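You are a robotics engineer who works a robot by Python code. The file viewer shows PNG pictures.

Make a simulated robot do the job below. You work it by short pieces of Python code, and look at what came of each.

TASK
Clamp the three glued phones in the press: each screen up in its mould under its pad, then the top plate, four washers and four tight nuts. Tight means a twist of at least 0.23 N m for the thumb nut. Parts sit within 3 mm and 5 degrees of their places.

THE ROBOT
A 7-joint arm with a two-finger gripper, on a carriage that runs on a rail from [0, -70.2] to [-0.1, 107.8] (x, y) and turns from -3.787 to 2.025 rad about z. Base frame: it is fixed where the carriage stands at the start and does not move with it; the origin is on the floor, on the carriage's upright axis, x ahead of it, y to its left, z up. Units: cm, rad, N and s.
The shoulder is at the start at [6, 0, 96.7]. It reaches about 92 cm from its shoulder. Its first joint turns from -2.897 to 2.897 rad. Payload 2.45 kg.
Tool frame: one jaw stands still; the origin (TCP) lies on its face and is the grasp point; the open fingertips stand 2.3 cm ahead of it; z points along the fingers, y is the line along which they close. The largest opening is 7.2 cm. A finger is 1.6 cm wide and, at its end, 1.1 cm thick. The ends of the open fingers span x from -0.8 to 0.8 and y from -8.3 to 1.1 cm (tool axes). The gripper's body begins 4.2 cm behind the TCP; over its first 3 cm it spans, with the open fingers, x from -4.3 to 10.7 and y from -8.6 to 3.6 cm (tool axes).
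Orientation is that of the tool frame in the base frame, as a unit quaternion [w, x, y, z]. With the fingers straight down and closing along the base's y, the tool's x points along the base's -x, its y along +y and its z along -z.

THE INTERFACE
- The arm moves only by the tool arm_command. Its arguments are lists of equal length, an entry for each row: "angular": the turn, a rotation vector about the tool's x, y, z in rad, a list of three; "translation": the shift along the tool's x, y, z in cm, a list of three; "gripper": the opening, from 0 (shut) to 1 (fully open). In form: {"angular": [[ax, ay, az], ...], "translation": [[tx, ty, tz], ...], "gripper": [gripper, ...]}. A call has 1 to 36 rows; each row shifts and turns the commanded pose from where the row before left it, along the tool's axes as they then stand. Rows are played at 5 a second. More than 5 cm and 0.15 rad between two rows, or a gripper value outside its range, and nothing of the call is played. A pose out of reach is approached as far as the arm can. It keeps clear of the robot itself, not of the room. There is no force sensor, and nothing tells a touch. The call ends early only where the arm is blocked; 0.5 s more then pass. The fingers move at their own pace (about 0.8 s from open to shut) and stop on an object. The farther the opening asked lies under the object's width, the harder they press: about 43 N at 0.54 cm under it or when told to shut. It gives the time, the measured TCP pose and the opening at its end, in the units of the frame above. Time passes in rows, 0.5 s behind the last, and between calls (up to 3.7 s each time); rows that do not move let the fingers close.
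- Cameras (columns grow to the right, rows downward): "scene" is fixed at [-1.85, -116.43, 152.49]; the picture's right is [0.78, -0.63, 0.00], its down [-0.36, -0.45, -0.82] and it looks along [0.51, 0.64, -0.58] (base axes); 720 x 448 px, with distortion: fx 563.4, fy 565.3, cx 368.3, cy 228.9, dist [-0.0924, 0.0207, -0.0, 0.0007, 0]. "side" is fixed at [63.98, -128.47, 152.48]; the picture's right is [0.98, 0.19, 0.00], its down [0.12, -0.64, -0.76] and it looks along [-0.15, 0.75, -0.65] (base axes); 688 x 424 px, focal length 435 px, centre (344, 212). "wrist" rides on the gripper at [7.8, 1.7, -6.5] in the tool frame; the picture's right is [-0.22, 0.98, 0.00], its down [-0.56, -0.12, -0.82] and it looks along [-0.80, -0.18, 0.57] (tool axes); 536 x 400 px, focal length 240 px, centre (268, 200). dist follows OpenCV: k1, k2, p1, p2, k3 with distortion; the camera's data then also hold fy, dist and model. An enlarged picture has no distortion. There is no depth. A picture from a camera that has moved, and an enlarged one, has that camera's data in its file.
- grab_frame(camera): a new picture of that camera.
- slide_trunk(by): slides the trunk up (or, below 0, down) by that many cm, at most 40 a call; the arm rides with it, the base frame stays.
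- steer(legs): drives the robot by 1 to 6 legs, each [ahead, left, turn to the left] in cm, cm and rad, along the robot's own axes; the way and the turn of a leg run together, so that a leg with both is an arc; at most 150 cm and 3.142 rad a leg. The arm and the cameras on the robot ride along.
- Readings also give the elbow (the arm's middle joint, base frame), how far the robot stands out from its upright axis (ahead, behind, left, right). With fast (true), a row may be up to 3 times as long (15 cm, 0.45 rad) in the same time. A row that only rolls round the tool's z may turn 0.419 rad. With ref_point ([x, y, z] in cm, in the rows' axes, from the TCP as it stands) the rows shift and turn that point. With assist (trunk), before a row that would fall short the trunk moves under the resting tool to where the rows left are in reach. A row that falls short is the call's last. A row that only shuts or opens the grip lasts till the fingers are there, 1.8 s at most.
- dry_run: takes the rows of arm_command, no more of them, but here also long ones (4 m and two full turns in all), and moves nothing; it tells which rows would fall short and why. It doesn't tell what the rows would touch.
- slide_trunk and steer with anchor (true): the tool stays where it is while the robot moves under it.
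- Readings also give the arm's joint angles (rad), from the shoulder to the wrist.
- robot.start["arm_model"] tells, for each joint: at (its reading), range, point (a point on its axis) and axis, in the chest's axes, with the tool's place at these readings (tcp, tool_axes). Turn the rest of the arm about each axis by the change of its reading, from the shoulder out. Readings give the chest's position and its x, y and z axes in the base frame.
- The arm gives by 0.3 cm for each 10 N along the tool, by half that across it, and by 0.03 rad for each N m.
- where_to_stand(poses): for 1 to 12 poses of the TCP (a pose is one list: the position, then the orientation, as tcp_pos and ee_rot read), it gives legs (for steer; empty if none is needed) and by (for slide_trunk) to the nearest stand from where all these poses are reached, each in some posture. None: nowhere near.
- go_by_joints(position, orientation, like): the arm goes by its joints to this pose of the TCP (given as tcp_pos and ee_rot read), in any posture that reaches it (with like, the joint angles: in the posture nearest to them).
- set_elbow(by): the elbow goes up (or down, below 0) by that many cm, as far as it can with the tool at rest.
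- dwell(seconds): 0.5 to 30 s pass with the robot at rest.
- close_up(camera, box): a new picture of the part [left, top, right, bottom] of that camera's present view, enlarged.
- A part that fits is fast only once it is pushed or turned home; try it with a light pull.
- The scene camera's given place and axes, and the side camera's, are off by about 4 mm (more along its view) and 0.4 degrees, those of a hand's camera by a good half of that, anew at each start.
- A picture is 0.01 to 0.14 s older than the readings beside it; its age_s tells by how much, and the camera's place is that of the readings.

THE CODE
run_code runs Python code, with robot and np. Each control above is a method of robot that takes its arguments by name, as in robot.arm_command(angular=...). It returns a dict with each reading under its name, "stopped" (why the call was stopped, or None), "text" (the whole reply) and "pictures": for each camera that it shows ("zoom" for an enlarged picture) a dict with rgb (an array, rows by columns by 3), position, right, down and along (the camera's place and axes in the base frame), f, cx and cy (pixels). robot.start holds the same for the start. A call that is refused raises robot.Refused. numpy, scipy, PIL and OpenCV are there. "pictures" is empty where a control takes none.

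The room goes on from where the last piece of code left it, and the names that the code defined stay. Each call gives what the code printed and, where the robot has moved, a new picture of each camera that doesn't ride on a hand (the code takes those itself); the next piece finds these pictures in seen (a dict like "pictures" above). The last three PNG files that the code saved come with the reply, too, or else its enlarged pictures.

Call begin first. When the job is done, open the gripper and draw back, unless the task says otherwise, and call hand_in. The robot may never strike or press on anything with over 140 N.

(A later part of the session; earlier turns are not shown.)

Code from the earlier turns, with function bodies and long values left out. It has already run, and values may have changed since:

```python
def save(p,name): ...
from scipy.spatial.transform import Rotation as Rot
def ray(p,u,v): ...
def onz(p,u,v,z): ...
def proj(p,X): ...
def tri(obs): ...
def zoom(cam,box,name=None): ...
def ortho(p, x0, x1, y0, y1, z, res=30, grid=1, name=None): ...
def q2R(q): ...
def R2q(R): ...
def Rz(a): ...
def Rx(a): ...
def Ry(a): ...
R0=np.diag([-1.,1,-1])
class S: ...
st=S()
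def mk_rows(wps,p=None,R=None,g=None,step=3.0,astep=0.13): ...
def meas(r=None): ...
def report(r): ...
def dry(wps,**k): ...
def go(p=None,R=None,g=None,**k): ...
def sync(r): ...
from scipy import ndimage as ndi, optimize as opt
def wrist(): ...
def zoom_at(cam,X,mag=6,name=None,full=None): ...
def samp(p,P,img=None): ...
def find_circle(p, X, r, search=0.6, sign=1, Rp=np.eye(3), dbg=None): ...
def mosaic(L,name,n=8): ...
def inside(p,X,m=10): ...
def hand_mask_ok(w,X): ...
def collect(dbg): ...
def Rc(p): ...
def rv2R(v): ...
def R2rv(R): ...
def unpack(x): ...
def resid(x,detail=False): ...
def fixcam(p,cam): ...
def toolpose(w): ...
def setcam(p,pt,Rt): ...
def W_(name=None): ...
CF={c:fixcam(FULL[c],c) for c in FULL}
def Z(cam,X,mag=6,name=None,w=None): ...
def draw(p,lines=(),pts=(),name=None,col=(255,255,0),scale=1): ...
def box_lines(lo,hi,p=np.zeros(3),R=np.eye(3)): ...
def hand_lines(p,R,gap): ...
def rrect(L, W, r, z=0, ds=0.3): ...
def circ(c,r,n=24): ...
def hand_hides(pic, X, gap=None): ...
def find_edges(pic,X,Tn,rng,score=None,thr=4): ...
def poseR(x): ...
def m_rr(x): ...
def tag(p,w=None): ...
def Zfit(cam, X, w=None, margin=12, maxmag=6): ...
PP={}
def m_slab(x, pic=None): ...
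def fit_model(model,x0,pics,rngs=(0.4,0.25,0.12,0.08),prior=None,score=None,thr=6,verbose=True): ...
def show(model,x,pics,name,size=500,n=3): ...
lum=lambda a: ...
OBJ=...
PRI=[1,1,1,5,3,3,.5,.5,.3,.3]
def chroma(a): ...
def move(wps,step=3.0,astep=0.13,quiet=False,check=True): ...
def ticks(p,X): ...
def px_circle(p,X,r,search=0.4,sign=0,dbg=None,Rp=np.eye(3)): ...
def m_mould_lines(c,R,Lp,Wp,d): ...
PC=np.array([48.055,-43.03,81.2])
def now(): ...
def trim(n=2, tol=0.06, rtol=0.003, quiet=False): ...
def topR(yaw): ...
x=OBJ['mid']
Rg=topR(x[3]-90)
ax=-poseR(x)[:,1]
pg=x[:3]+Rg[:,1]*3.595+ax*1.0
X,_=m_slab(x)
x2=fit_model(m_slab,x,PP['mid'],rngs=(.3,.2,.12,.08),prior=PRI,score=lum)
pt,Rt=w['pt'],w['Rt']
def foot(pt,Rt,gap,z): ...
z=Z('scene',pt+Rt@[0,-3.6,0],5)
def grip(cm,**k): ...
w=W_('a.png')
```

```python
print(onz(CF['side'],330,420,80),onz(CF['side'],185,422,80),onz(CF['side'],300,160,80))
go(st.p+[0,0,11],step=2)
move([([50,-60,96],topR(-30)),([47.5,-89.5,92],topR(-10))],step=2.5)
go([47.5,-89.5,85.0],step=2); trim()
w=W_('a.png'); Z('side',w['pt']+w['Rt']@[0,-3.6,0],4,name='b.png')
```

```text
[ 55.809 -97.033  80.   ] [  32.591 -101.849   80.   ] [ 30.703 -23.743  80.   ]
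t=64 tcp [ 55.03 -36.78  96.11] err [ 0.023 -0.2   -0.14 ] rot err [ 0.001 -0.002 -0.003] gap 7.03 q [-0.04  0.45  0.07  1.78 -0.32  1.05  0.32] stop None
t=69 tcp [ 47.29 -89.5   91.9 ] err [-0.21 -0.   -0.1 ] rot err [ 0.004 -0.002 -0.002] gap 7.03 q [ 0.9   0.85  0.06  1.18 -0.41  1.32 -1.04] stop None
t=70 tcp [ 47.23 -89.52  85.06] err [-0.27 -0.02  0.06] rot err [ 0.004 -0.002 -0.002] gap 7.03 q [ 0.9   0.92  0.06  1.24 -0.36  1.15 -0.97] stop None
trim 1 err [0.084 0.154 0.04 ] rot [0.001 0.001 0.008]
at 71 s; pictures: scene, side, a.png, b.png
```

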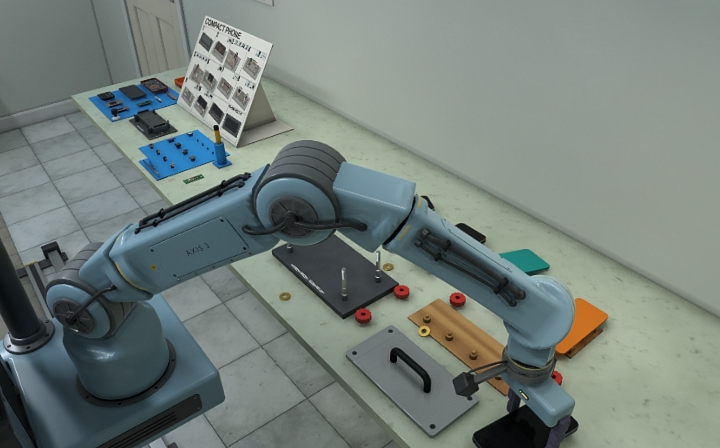

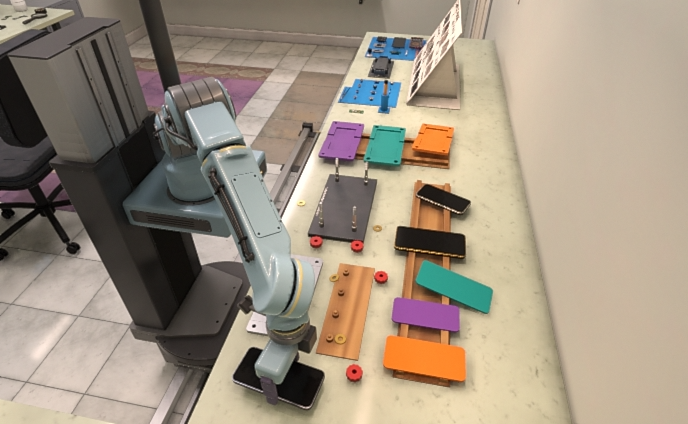

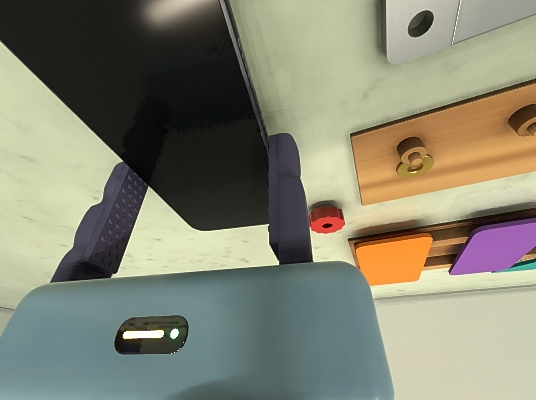

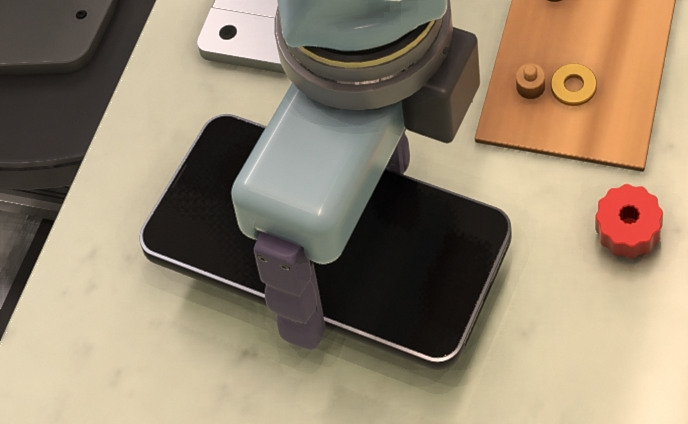

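```python
go([47.5,-89.5,83.1],step=1)
for z in(82.8,82.6,82.45):
    go([47.5,-89.5,z],step=0.3); print(now()[0])
go([47.5,-89.5,82.6])
grip(7.2)
go(st.p+st.R[:,1]*0.08)
go(st.p+[0,0,1.5],step=0.4)
go(st.p+[0,0,9],step=2)
w=W_('a.png'); Z('side',[46,-93,81],4,name='b.png')
```

```text
t=72 tcp [ 47.57 -89.5   83.25] err [0.07 0.   0.15] rot err [ 0.004 -0.     0.006] gap 7.03 q [ 0.89  0.95  0.06  1.24 -0.36  1.12 -0.96] stop None
t=73 tcp [ 47.68 -89.46  82.76] err [ 0.18  0.04 -0.04] rot err [0.004 0.002 0.006] gap 7.03 q [ 0.89  0.96  0.06  1.24 -0.36  1.11 -0.96] stop None
[ 47.682 -89.451  82.767]
t=73 tcp [ 47.63 -89.46  82.6 ] err [0.13 0.04 0.  ] rot err [ 0.002 -0.     0.006] gap 7.03 q [ 0.89  0.96  0.06  1.24 -0.36  1.11 -0.96] stop None
[ 47.629 -89.403  82.658]
t=74 tcp [ 47.67 -89.5   82.59] err [0.17 0.   0.14] rot err [ 0.004 -0.     0.006] gap 7.03 q [ 0.89  0.96  0.06  1.24 -0.36  1.1  -0.96] stop None
[ 47.708 -89.463  82.557]
t=74 tcp [ 47.51 -89.42  82.61] err [0.01 0.08 0.01] rot err [ 0.002 -0.     0.006] gap 7.03 q [ 0.89  0.96  0.06  1.24 -0.36  1.11 -0.96] stop None
t=75 tcp [ 47.52 -89.44  82.61] err [0.02 0.06 0.01] rot err [ 0.002 -0.     0.006] gap 7.21 q [ 0.89  0.96  0.06  1.24 -0.36  1.11 -0.96] stop None
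t=75 tcp [ 47.52 -89.43  82.61] err [ 0.006 -0.009  0.01 ] rot err [ 0.002 -0.     0.006] gap 7.21 q [ 0.89  0.96  0.06  1.24 -0.36  1.11 -0.96] stop None
t=76 tcp [ 47.69 -89.58  84.1 ] err [ 0.176 -0.159  0.   ] rot err [ 0.002 -0.     0.006] gap 7.21 q [ 0.89  0.95  0.05  1.23 -0.36  1.14 -0.97] stop None
t=78 tcp [ 47.46 -89.35  93.09] err [-0.054  0.071 -0.01 ] rot err [ 0.002 -0.     0.006] gap 7.21 q [ 0.88  0.84  0.04  1.16 -0.42  1.36 -1.05] stop None
at 78 s; pictures: scene, side, a.png, b.png
```

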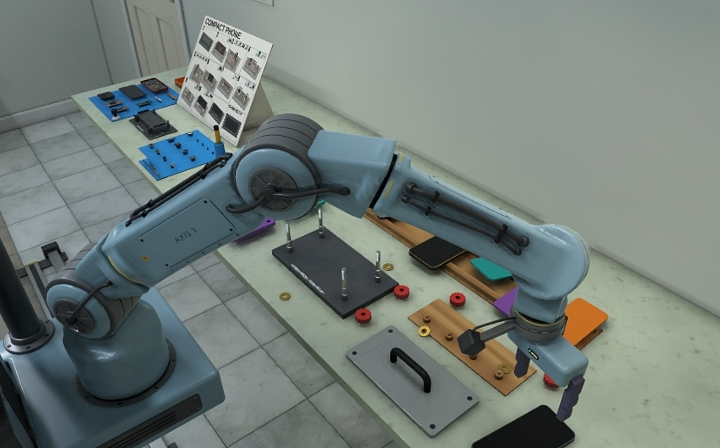

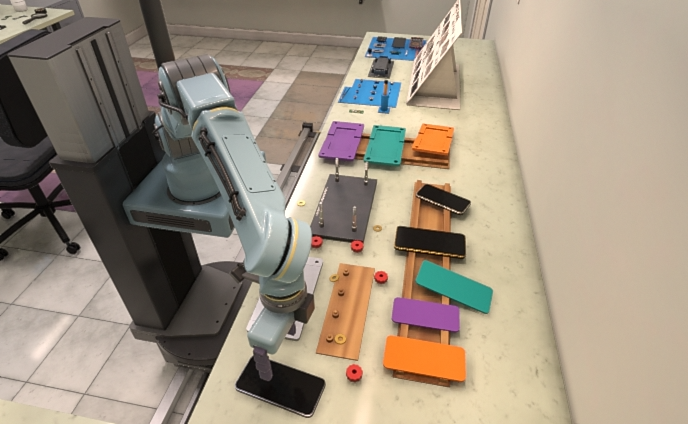

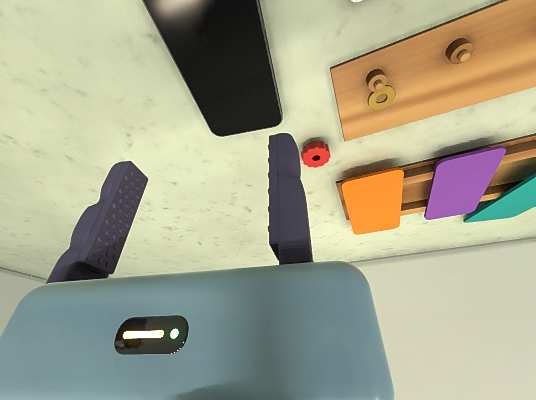

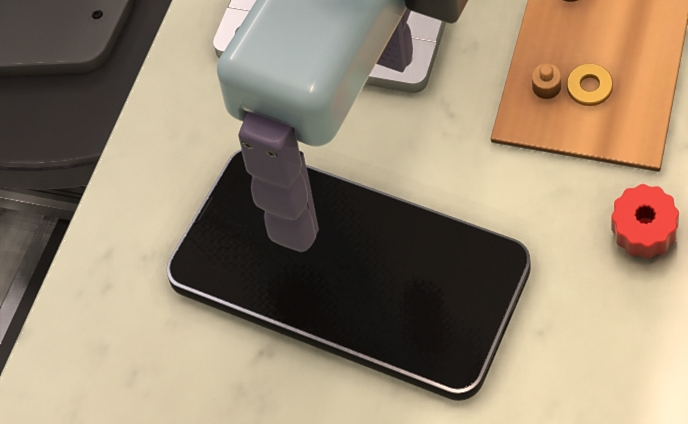

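```python
move([([52,-70,97],topR(0),2.5/7.2),([60,-41,95],topR(0)),([60,-41,83.5],topR(0))],step=2.5); trim()
for z in(82.8,82.6,82.45,82.3,82.15,82.0,81.85):
    move([([60,-41,z],None)],quiet=True,check=False); print(z,now()[0],st.last['tcp_pos'])
go([60,-41,84.5]); go(None,topR(-60)); w=W_(); pt,Rt=w['pt'],w['Rt']
L=box_lines([-4.3,-2,-9],[-2.1,2,-5.5],pt,Rt)+box_lines([-2.1,-8.3,-7.2],[2.1,2.7,-4.2],pt,Rt)
for cam,n in(('scene','a.png'),('side','b.png')):
    z=Z(cam,pt+Rt@[1,-1,-4],4); draw(z,L,name=n,scale=1.5)
```

```text
t=84 tcp [ 59.76 -41.1   83.62] err [-0.24 -0.1   0.12] rot err [ 0.002 -0.002 -0.002] gap 2.52 q [ 0.11  0.74  0.16  1.71 -0.38  0.82 -0.08] stop None
trim 1 err [ 0.003  0.029 -0.106] rot [-0.004  0.006 -0.002]
82.8 [ 60.022 -41.018  82.859] [59.99, -41.02, 82.9]
82.6 [ 59.946 -41.123  82.728] [59.99, -41.14, 82.78]
82.45 [ 60.001 -40.986  82.522] [59.98, -40.95, 82.52]
82.3 [ 60.002 -40.895  82.407] [59.94, -40.88, 82.44]
82.15 [ 59.945 -40.935  82.406] [59.96, -40.89, 82.39]
82.0 [ 59.946 -40.936  82.409] [59.96, -40.89, 82.39]
81.85 [ 59.913 -41.012  82.313] [59.88, -41.09, 82.31]
t=90 tcp [ 59.96 -40.87  84.54] err [-0.04  0.13  0.04] rot err [-0.004  0.002 -0.002] gap 2.52 q [ 0.1   0.73  0.16  1.7  -0.38  0.85 -0.09] stop None
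t=93 tcp [ 59.93 -41.04  84.56] err [-0.07 -0.04  0.06] rot err [-0.005  0.003 -0.   ] gap 2.52 q [-0.09  0.73 -0.13  1.7  -0.1   0.84  0.73] stop None
at 93 s; pictures: scene, side, a.png, b.png
```

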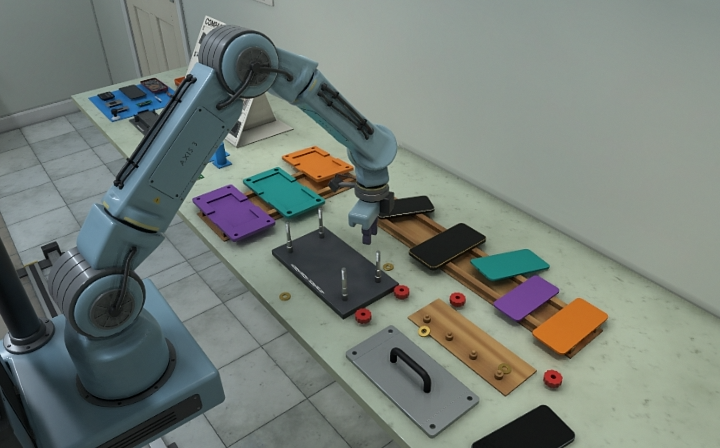

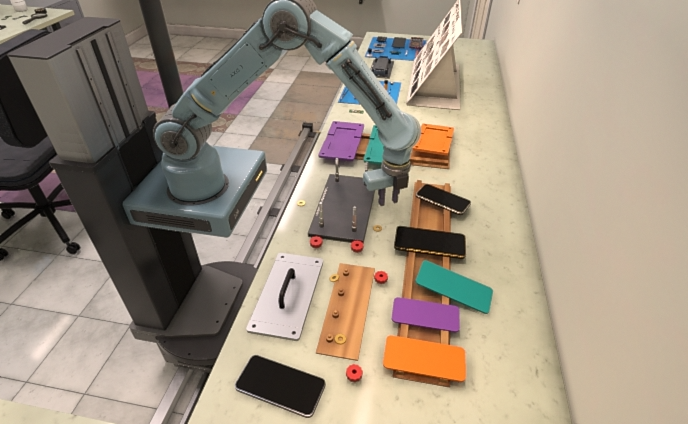

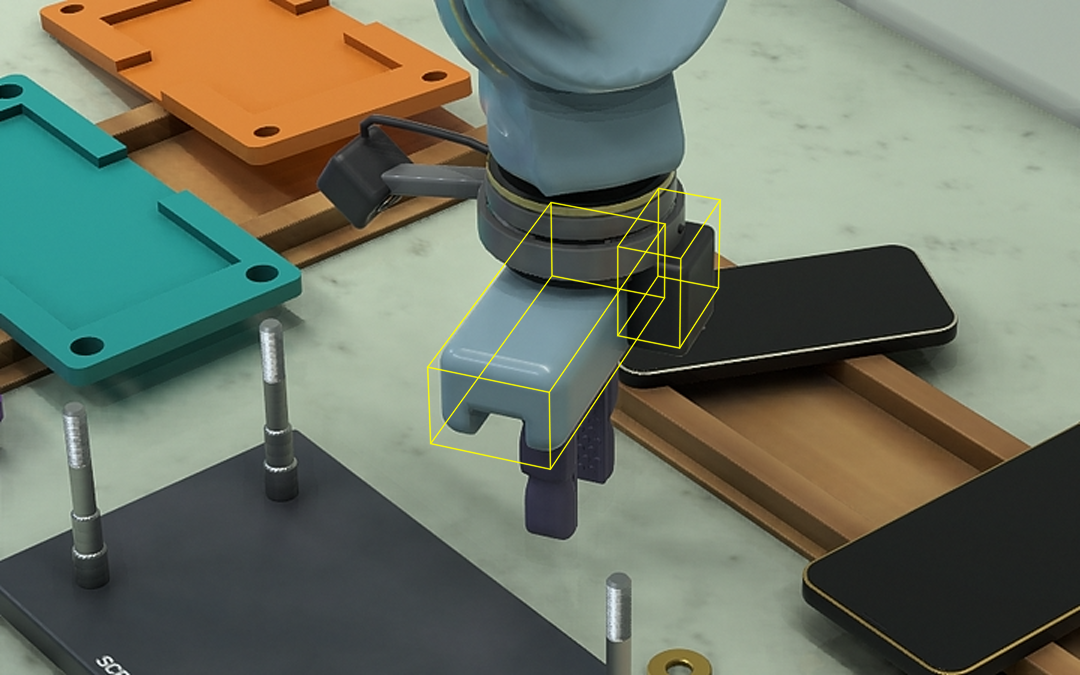

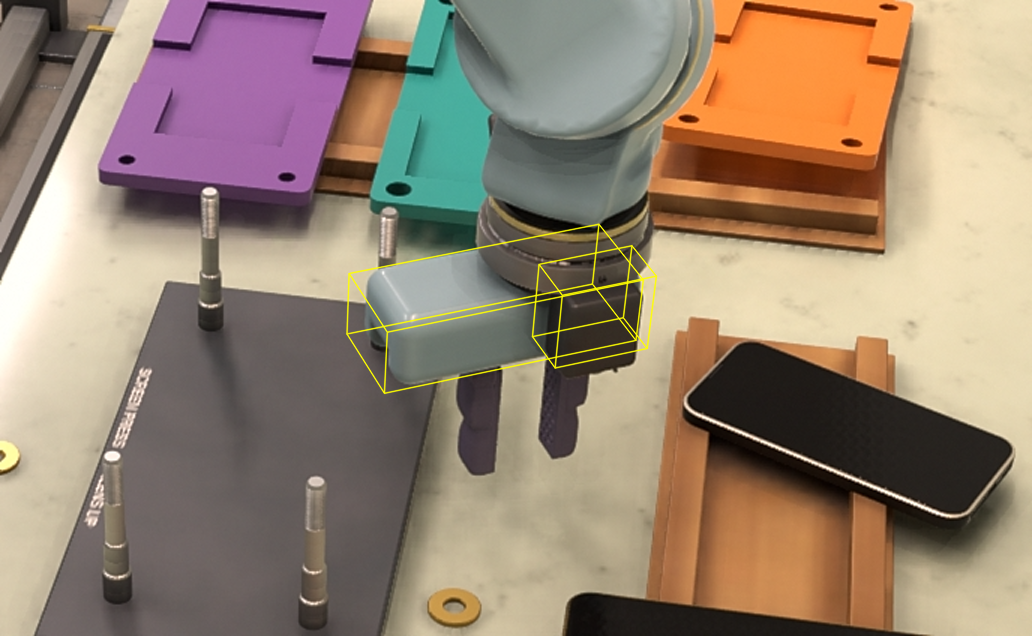

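```python
TIP=2.36
def seg(a,b,n):
    a,b=np.array(a,float),np.array(b,float); t=(b-a)/np.linalg.norm(b-a); s=(np.arange(n)+1)/(n+1)
    return a+s[:,None]*(b-a),np.tile(t,(n,1))
def m_mould(x,pic=None):
    # pose(6), L, W, Lp, Wp, hole r
    parts=[rrect(x[6],x[7],0.6)]
    for sx in(1,-1):
        for sy in(1,-1):
            parts.append(circ([4*sx,9.4*sy,0],x[10],20)); parts.append(seg([sx*x[9]/2,sy*2.3,0],[sx*x[9]/2,sy*x[8]/2,0],8))
        parts.append(seg([-x[9]/2,sx*x[8]/2,0],[x[9]/2,sx*x[8]/2,0],12))
    P=np.vstack([a for a,b in parts]); Tn=np.vstack([b for a,b in parts])
    keep=np.ones(len(P),bool); n0=len(parts[0][0]); Pn=rrect(21.2,10.4,0.6)[0]; keep[:n0]=np.abs(Pn[:,1])>2.4
    R=poseR(x); return P[keep]@R.T+x[:3],Tn[keep]@R.T
move([([58,-38,96],None),([55.06,-8,96],topR(0),3.6/7.2)],step=2.5); w=W_('b.png')
OBJ['mt']=np.array([55.06,-13.04,82.32,0,0,0,21.2,10.4,16.25,7.7,0.635])
X,_=m_mould(OBJ['mt']); PP['mt']=[Zfit(c,X,w,margin=4) for c in('scene','side')]
go([47,-8,94],R0@Ry(12)); w=W_()
PP['mt']+=[Zfit('wrist',X[X[:,1]>-13],w,margin=4)]
OBJ['mt']=fit_model(m_mould,OBJ['mt'],PP['mt'],rngs=(.25,.15,.1,.06),prior=[1,1,1,5,3,3,.3,.3,.3,.3,.05],score=lum,thr=4); show(m_mould,OBJ['mt'],PP['mt'],'a.png',size=640)
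```

```text
t=97 tcp [55.12 -7.93 95.87] err [ 0.06  0.07 -0.13] rot err [-0.006  0.002 -0.004] gap 3.62 q [-0.53  0.69  0.12  1.36 -0.45  1.29  0.3 ] stop None
t=98 tcp [47.01 -8.04 94.03] err [ 0.01 -0.04  0.03] rot err [-0.002 -0.003 -0.004] gap 3.62 q [-0.5   0.63  0.22  1.56 -0.37  1.32  0.31] stop None
fit [ 55.051 -13.095  82.335   0.06    0.037   0.059  21.128  10.634  16.206   7.795   0.601] n [234, 228, 102] med 0.012
at 98 s; pictures: scene, side, b.png, a.png
```

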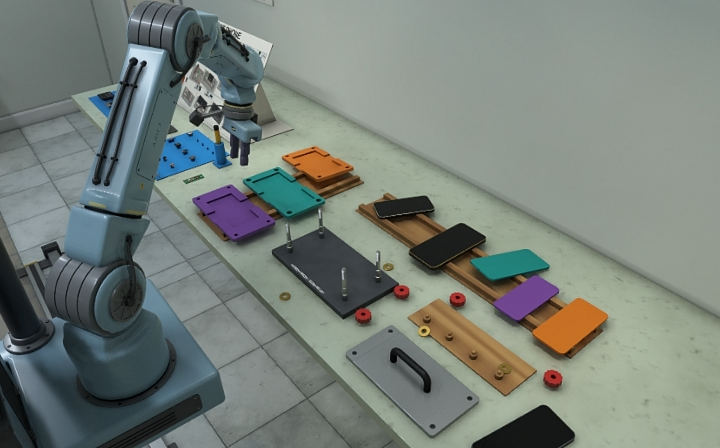

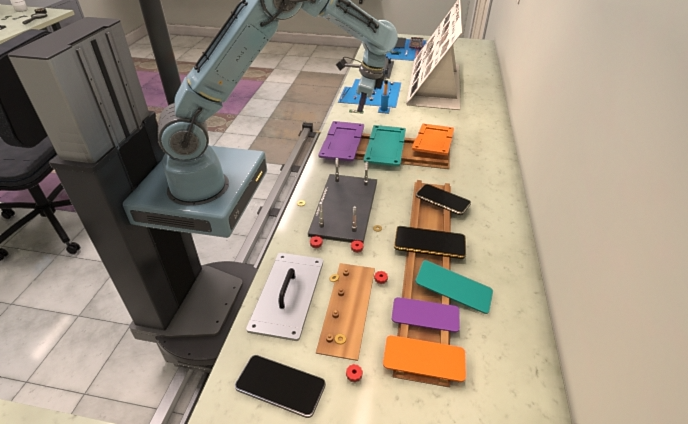

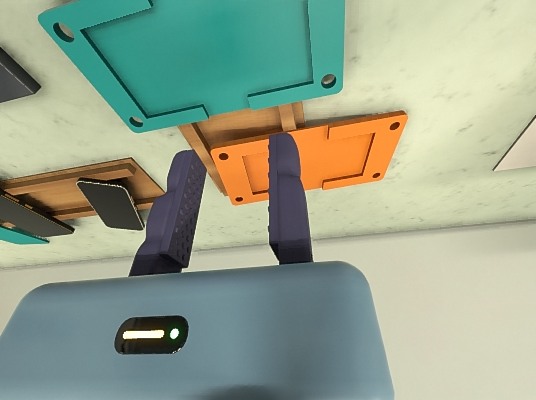

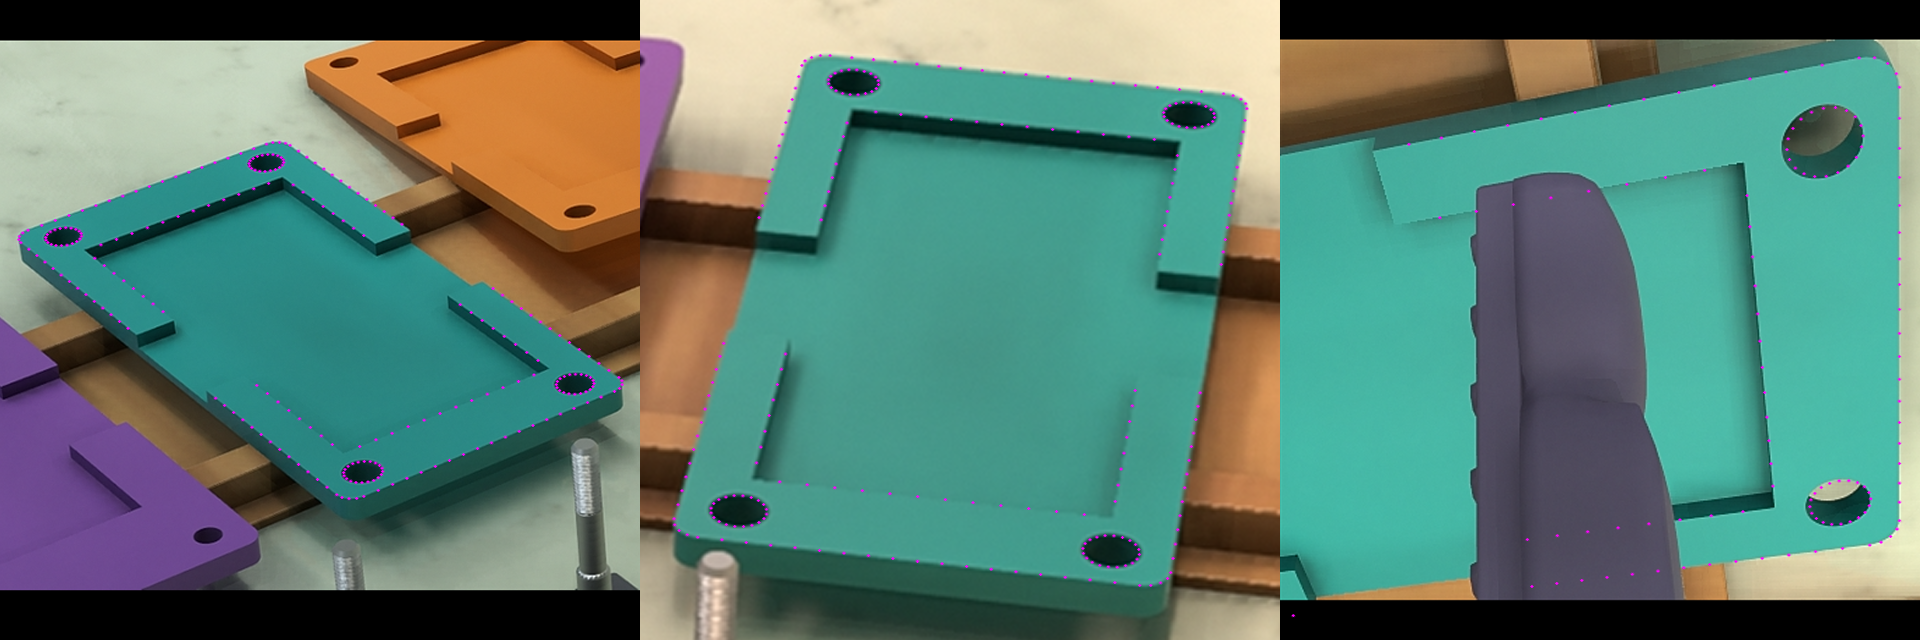

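```python
move([([55.06,-2.1,90],topR(0)),([55.06,-2.1,85.4],None)],step=2); trim()
go([55.06,-2.15,84.3],step=0.4); trim(1,tol=0.08)
go([55.06,-2.42,84.22],step=0.4); print(now()[0])
w=W_(); z=Zfit('wrist',np.array([w['pt']+w['Rt']@[0,1.5,2.5],w['pt']+w['Rt']@[0,-5,2.5]]),w); save(z,'b.png')
grip(0)
go(st.p+[0,0,1.5],step=0.4)
w=W_(); Z('side',[55,-13,83],4,name='a.png'); Z('scene',[55,-13,83],4,name='c.png')
```

```text
t=100 tcp [54.97 -2.01 85.31] err [-0.09  0.09 -0.09] rot err [ 0.002 -0.    -0.002] gap 3.62 q [-0.6   0.9   0.13  1.3  -0.43  1.12  0.46] stop None
trim 1 err [0.08  0.027 0.095] rot [-0.005  0.003  0.004]
t=102 tcp [55.07 -2.13 84.27] err [ 0.01  0.02 -0.03] rot err [-0.006  0.004  0.004] gap 3.62 q [-0.6   0.91  0.13  1.31 -0.43  1.1   0.46] stop None
trim 0 err [-0.118 -0.114 -0.007] rot [-0.006  0.002  0.003]
t=103 tcp [54.96 -2.53 84.24] err [-0.1  -0.11  0.02] rot err [-0.004  0.004  0.004] gap 3.62 q [-0.6   0.9   0.13  1.32 -0.43  1.09  0.46] stop None
[54.936 -2.463 84.286]
t=104 tcp [54.95 -2.56 84.27] err [-0.11 -0.14  0.05] rot err [ 0.002 -0.002  0.004] gap 2.39 q [-0.6   0.9   0.13  1.33 -0.42  1.08  0.46] stop None
t=105 tcp [55.01 -2.43 85.65] err [-0.05 -0.01 -0.07] rot err [-0.004 -0.004  0.002] gap 2.38 q [-0.6   0.88  0.13  1.31 -0.43  1.12  0.45] stop None
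at 105 s; pictures: scene, side, b.png, a.png, c.png
```

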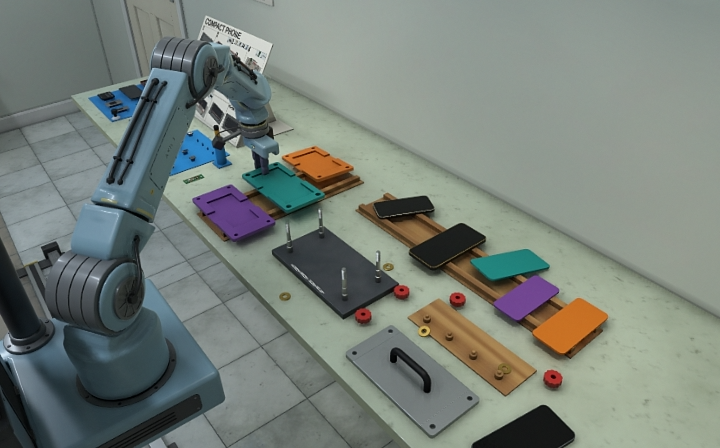

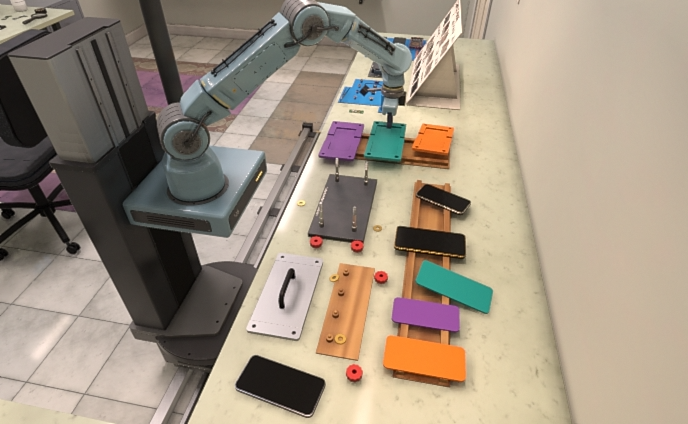

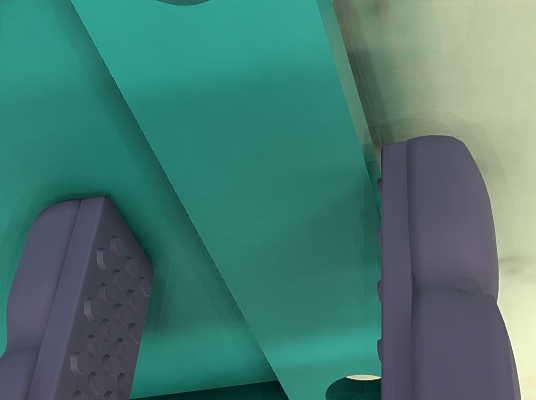

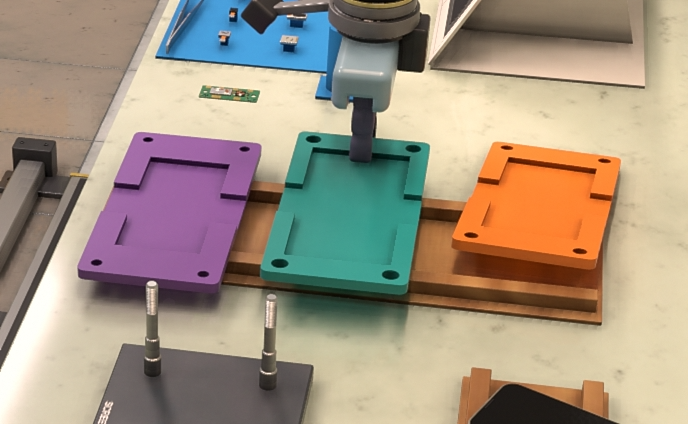

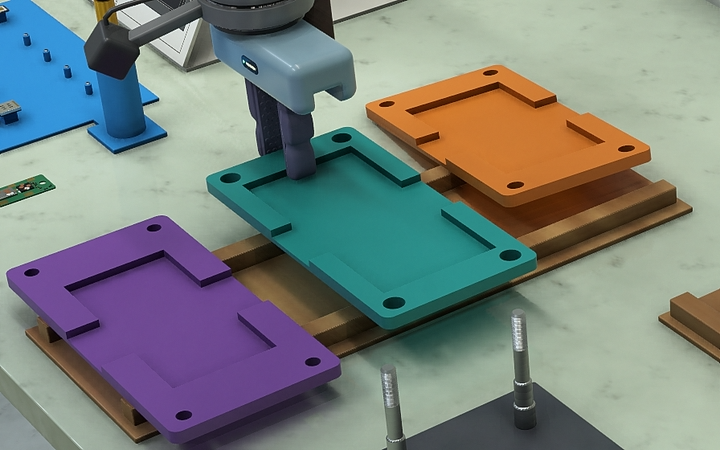

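```python
HOLES=np.array([[-4,9.4,0],[4,9.4,0],[-4,-9.4,0],[4,-9.4,0.]])
def pose_of(c,R):
    e=Rot.from_matrix(R).as_euler('ZXY',degrees=True); return np.concatenate([c,e])
def track_holes(x,r,search=0.5,cams=('scene','side'),name=None,sign=0,verbose=True,minsc=0.75):
    x=np.array(x[:6],float); w=W_(); pics={}
    for it in range(2):
        R=poseR(x); obs=[]; dbg=[]
        for i,h in enumerate(HOLES):
            X=x[:3]+R@h
            for c in cams:
                if c=='wrist' and not inside(w,X,15): continue
                if (i,c) not in pics: pics[i,c]=tag(Z(c,X,4 if c=='wrist' else 6,w=w),w)
                p=pics[i,c]
                if hand_hides(p,circ(X,r,8)[0]).mean()>0.3: continue
                o,Y,rr,sc=px_circle(p,X,r,search if it==0 else 0.15,sign,dbg,Rp=R)
                if sc>minsc and abs(rr-r)<0.07: obs.append((i,c)+ray(*o))
        def res(x):
            R=poseR(x); out=[]
            for i,c,o,d in obs:
                v=x[:3]+R@HOLES[i]-o; out.append((v-d*(v@d))*(0.3 if c=='wrist' else 1))
            return np.concatenate(out+[(x-x_0)*0.001])
        x_0=x.copy(); sol=opt.least_squares(res,x,loss='soft_l1',f_scale=0.02); x=sol.x
    if name: mosaic(dbg,name,4)
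    if verbose: print('holes',x,'n',[(i,c[:2]) for i,c,_,_ in obs],'max res',round(float(np.abs(sol.fun).max()),3))
    return x
xm=track_holes([55.06,-13.05,83.7,0,0,0],0.62,name='a.png')
sync_last=robot.dwell(seconds=5); st.last=sync_last
xm=track_holes(xm,0.62)
```

```text
holes [ 55.106 -12.932  83.805   0.095  -0.333  -0.078] n [(0, 'sc'), (0, 'si'), (1, 'sc'), (1, 'si'), (2, 'sc'), (2, 'si'), (3, 'sc'), (3, 'si')] max res 0.014
holes [ 55.137 -12.956  83.782   0.073  -0.282  -0.078] n [(0, 'sc'), (0, 'si'), (1, 'sc'), (1, 'si'), (2, 'sc'), (2, 'si'), (3, 'sc'), (3, 'si')] max res 0.017
at 110 s; pictures: scene, side, a.png
```

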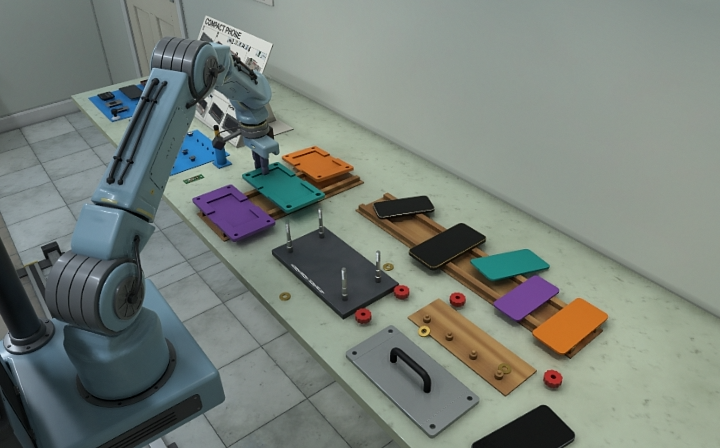

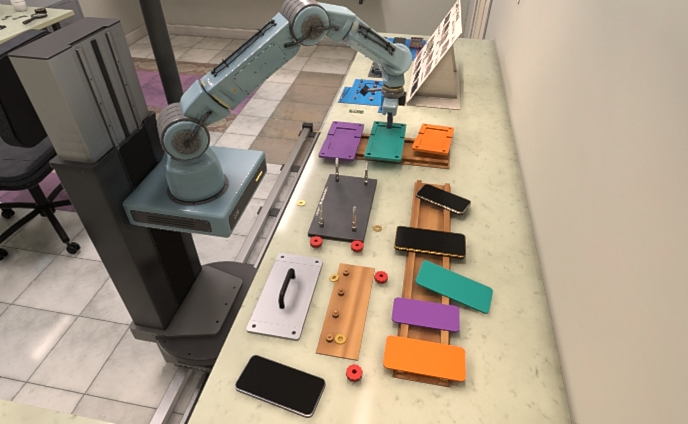

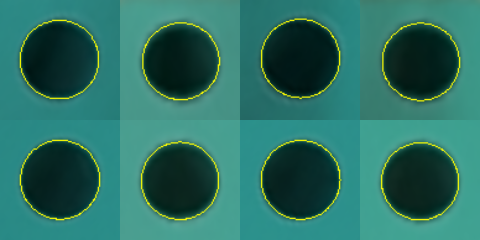

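```python
def carry_to(x,xt,rot=True):
    # commanded tool pose that brings a held thing from pose x to pose xt
    dR=poseR(xt)@poseR(x).T if rot else np.eye(3)
    return np.array(xt[:3])+dR@(st.p-np.array(x[:3])),dR@st.R
def tgt(z): return np.array([PC[0],PC[1],z,0,0,0.])
p1,R1=carry_to(xm,tgt(92))
move([(st.p+[0,0,9],None),(p1+[0,0,1],R1),(p1,R1)],step=2)
xm=track_holes(tgt(92),0.62)
go(*carry_to(xm,tgt(90.6)),step=0.5); xm=track_holes(tgt(90.6),0.62)
go(*carry_to(xm,tgt(89.8)),step=0.4); xm=track_holes(tgt(89.8),0.62,name='a.png')
Z('side',PC+[0,0,6],4,name='b.png'); Z('scene',PC+[0,0,6],4,name='c.png')
```

```text
t=115 tcp [ 48.01 -32.58  93.9 ] err [ 0.016 -0.077 -0.09 ] rot err [-0.005 -0.007 -0.003] gap 2.38 q [-0.12  0.36  0.1   2.04 -0.28  0.86  0.02] stop None
holes [ 47.88  -43.173  92.013  -0.377   0.008  -0.098] n [(0, 'sc'), (0, 'si'), (1, 'sc'), (1, 'si'), (2, 'sc'), (2, 'si'), (3, 'sc'), (3, 'si')] max res 0.009
t=116 tcp [ 48.12 -32.38  92.61] err [ 0.018 -0.02   0.034] rot err [-0.001 -0.005 -0.003] gap 2.38 q [-0.12  0.39  0.1   2.05 -0.27  0.82  0.03] stop None
holes [ 48.153 -42.89   90.612   0.092   0.185  -0.046] n [(0, 'sc'), (0, 'si'), (1, 'si'), (2, 'sc'), (2, 'si'), (3, 'sc'), (3, 'si')] max res 0.006
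t=117 tcp [ 47.98 -32.49  91.7 ] err [-0.043  0.003 -0.029] rot err [-0.004 -0.002  0.   ] gap 2.38 q [-0.12  0.4   0.1   2.06 -0.27  0.8   0.04] stop None
holes [ 48.107 -42.979  89.765   0.107  -0.029   0.311] n [(0, 'sc'), (0, 'si'), (1, 'si'), (2, 'sc'), (2, 'si'), (3, 'sc'), (3, 'si')] max res 0.005
at 117 s; pictures: scene, side, a.png, b.png, c.png
```

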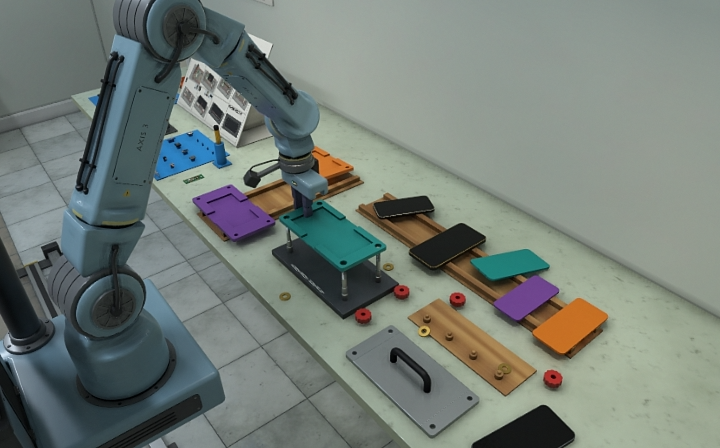

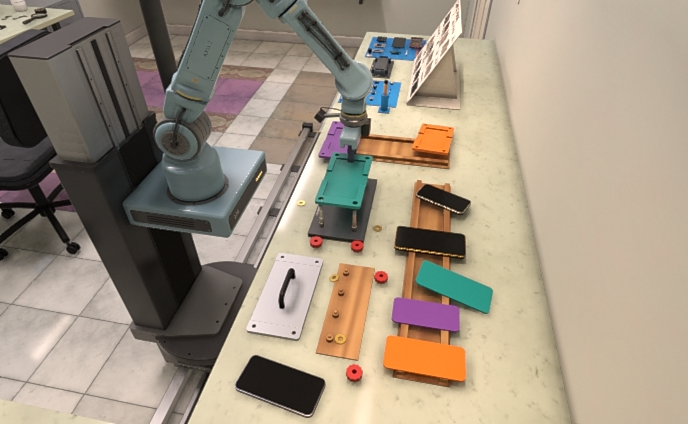

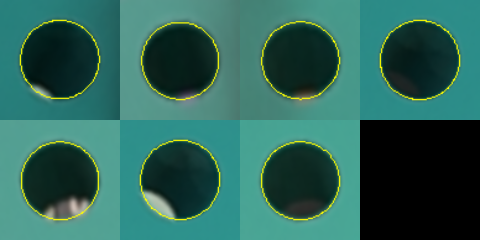

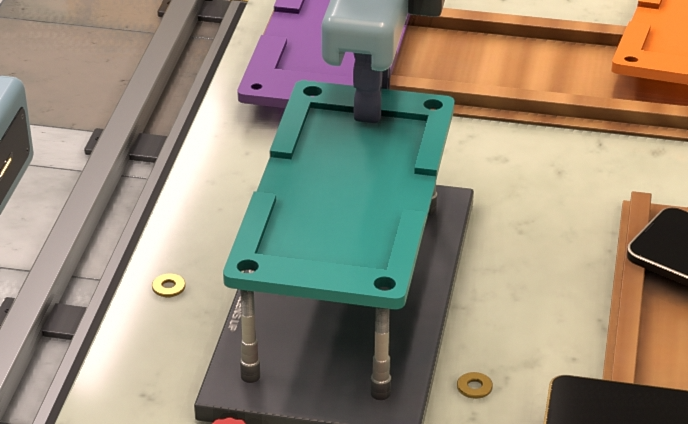

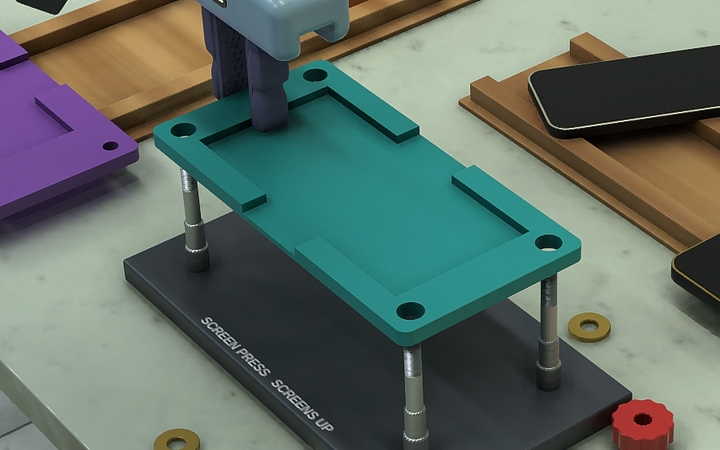

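```python
def servo(xm,z,gain=0.6,step=0.4):
    xt=tgt(z); xe=xm.copy(); t0=tgt(xm[2]); xe=t0+(xm[:6]-t0)*gain
    return go(*carry_to(xe,xt),step=step)
for z in(88.6,86.0,84.4,83.7):
    servo(xm,z); xm=track_holes(tgt(z),0.62,search=0.3,minsc=0.6,name='a.png')
Z('side',PC+[0,0,3],4,name='b.png'); Z('scene',PC+[0,0,3],4,name='c.png')
```

```text
t=118 tcp [ 48.09 -32.51  90.69] err [0.093 0.014 0.123] rot err [-0.004  0.001  0.001] gap 2.38 q [-0.12  0.42  0.09  2.07 -0.26  0.76  0.06] stop None
holes [ 48.124 -43.02   88.672   0.116  -0.029   0.332] n [(0, 'sc'), (0, 'si'), (1, 'si'), (2, 'sc'), (2, 'si'), (3, 'sc'), (3, 'si')] max res 0.013
t=119 tcp [ 47.99 -32.54  87.75] err [ 0.028 -0.01  -0.149] rot err [-0.004 -0.001  0.003] gap 2.38 q [-0.13  0.47  0.09  2.09 -0.25  0.66  0.09] stop None
holes [ 48.101 -43.129  85.932   0.092  -0.163   0.   ] n [(0, 'sc'), (0, 'si'), (1, 'si'), (2, 'sc'), (2, 'si'), (3, 'sc'), (3, 'si')] max res 0.015
t=120 tcp [ 47.92 -32.5   86.31] err [-0.024 -0.026 -0.075] rot err [-0.002 -0.005  0.004] gap 2.38 q [-0.13  0.5   0.08  2.11 -0.23  0.62  0.11] stop None
holes [ 48.02  -43.061  84.468   0.081   0.029   0.032] n [(0, 'sc'), (0, 'si'), (1, 'si'), (2, 'sc'), (2, 'si'), (3, 'sc'), (3, 'si')] max res 0.012
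t=121 tcp [ 47.87 -32.56  85.65] err [-0.103 -0.105  0.036] rot err [-0.002 -0.005  0.004] gap 2.38 q [-0.14  0.52  0.08  2.12 -0.23  0.59  0.12] stop None
holes [ 47.921 -43.02   83.626   0.082  -0.005  -0.174] n [(0, 'sc'), (0, 'si'), (1, 'si'), (2, 'sc'), (2, 'si'), (3, 'sc'), (3, 'si')] max res 0.011
at 121 s; pictures: scene, side, a.png, b.png, c.png
```

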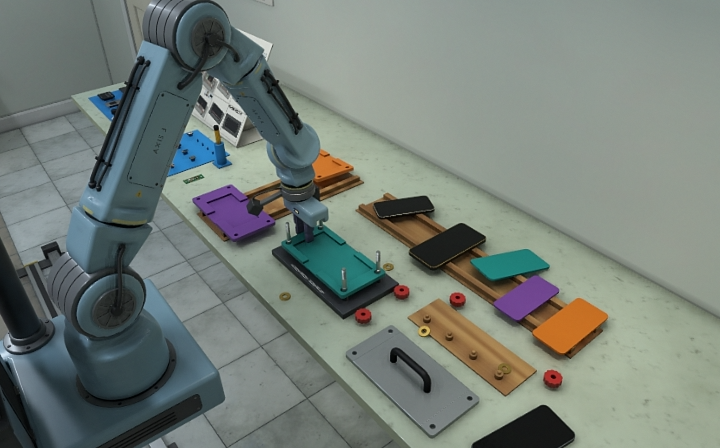

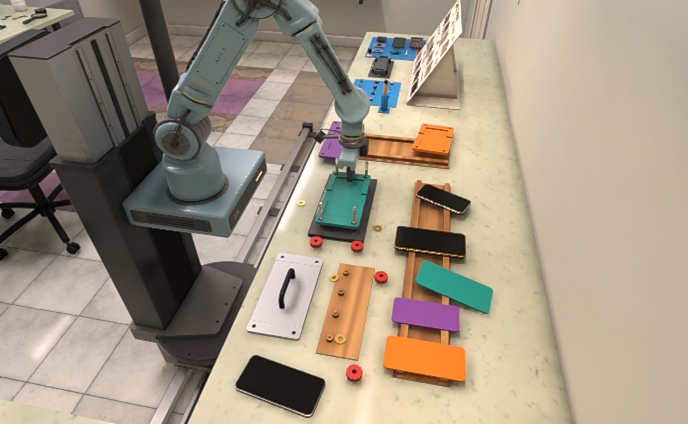

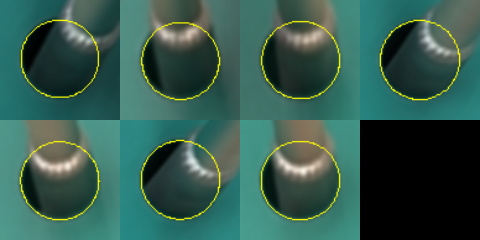

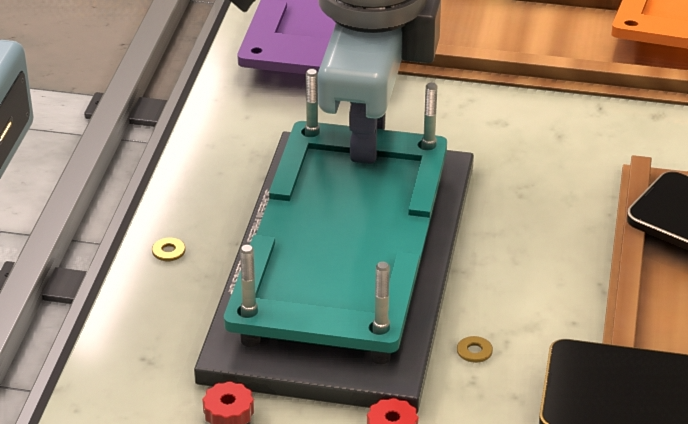

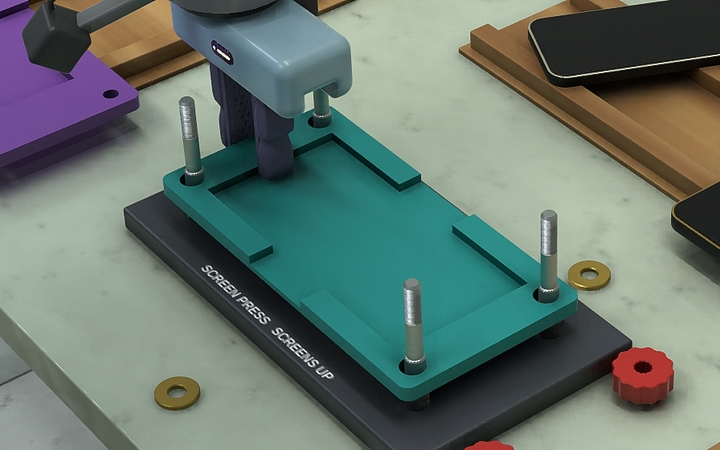

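```python
servo(xm,83.4,0.7,0.2); xm=track_holes(tgt(83.4),0.62,search=0.3,minsc=0.6)
servo(xm,82.9,0.5,0.2); xm=track_holes(tgt(82.9),0.62,search=0.4,minsc=0.6,name='a.png')
```

```text
t=122 tcp [ 48.   -32.45  85.46] err [-0.082  0.012  0.071] rot err [-0.002 -0.005  0.007] gap 2.38 q [-0.14  0.52  0.08  2.11 -0.23  0.58  0.12] stop None
holes [ 48.083 -43.045  83.391   0.099   0.091  -0.034] n [(0, 'sc'), (0, 'si'), (1, 'si'), (2, 'sc'), (2, 'si'), (3, 'sc'), (3, 'si')] max res 0.009
t=123 tcp [ 47.99 -32.47  84.81] err [-0.088 -0.017 -0.08 ] rot err [-0.001 -0.005  0.006] gap 2.38 q [-0.14  0.53  0.08  2.11 -0.23  0.57  0.13] stop None
holes [ 48.075 -43.057  82.962   0.027   0.029  -0.11 ] n [(0, 'sc'), (0, 'si'), (1, 'si'), (2, 'sc'), (2, 'si'), (3, 'sc'), (3, 'si')] max res 0.013
at 123 s; pictures: scene, side, a.png
```

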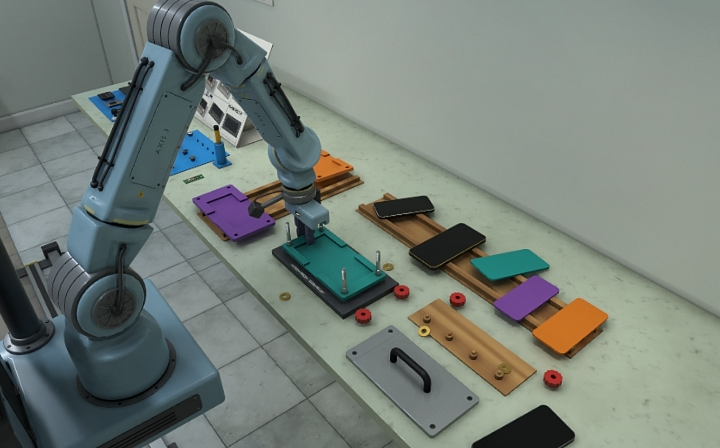

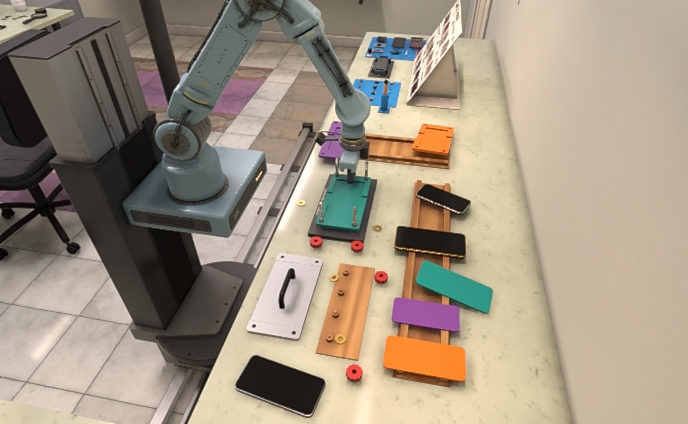

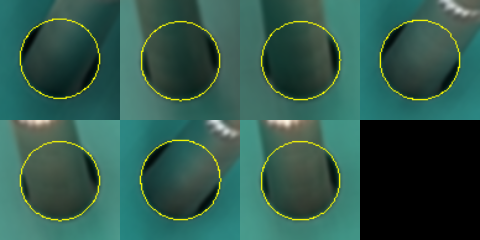

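```python
go(st.p+[0,0,-0.7],step=0.2); xm=track_holes(tgt(82.25),0.62,search=0.3,minsc=0.6)
grip(3.4); go(st.p+[0,0.2,0]); go(st.p+[0,0,1.5],step=0.5); go(st.p+[0,0,9],step=2)
OBJ['mt'][:6]=tgt(82.2)
X,_=m_mould(OBJ['mt']); w=W_(); PP['mt']=[Zfit(c,X,w,margin=4) for c in('scene','side')]
OBJ['mt']=fit_model(m_mould,OBJ['mt'],PP['mt'],rngs=(.25,.15,.1,.06),prior=[1,1,1,5,3,3,.01,.01,.01,.01,.01],score=lum,thr=4); show(m_mould,OBJ['mt'],PP['mt'],'a.png',size=640)
```

```text
t=124 tcp [ 48.01 -32.53  84.18] err [-0.068 -0.077 -0.01 ] rot err [-0.005 -0.005  0.006] gap 2.38 q [-0.14  0.55  0.07  2.12 -0.23  0.55  0.14] stop None
holes [ 48.034 -43.037  82.317   0.027  -0.021  -0.121] n [(0, 'sc'), (0, 'si'), (1, 'si'), (2, 'sc'), (2, 'si'), (3, 'sc'), (3, 'si')] max res 0.011
t=125 tcp [ 48.   -32.51  84.17] err [-0.078 -0.057 -0.02 ] rot err [-0.005 -0.005  0.006] gap 3.34 q [-0.14  0.55  0.07  2.12 -0.23  0.55  0.14] stop None
t=125 tcp [ 48.02 -32.26  84.21] err [-0.058 -0.007  0.02 ] rot err [-0.005 -0.005  0.008] gap 3.34 q [-0.15  0.55  0.07  2.12 -0.23  0.55  0.14] stop None
t=126 tcp [ 47.9  -32.33  85.72] err [-0.178 -0.077  0.03 ] rot err [-0.005 -0.005  0.008] gap 3.34 q [-0.14  0.51  0.08  2.11 -0.23  0.6   0.13] stop None
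t=127 tcp [ 48.16 -32.19  94.8 ] err [0.082 0.063 0.11 ] rot err [-0.005 -0.005  0.006] gap 3.34 q [-0.1   0.35  0.13  2.02 -0.3   0.89  0.04] stop None
fit [ 48.047 -43.1    82.113   0.062   0.13    0.005  21.139  10.633  16.21    7.794   0.614] n [228, 227] med 0.0097
at 127 s; pictures: scene, side, a.png
```

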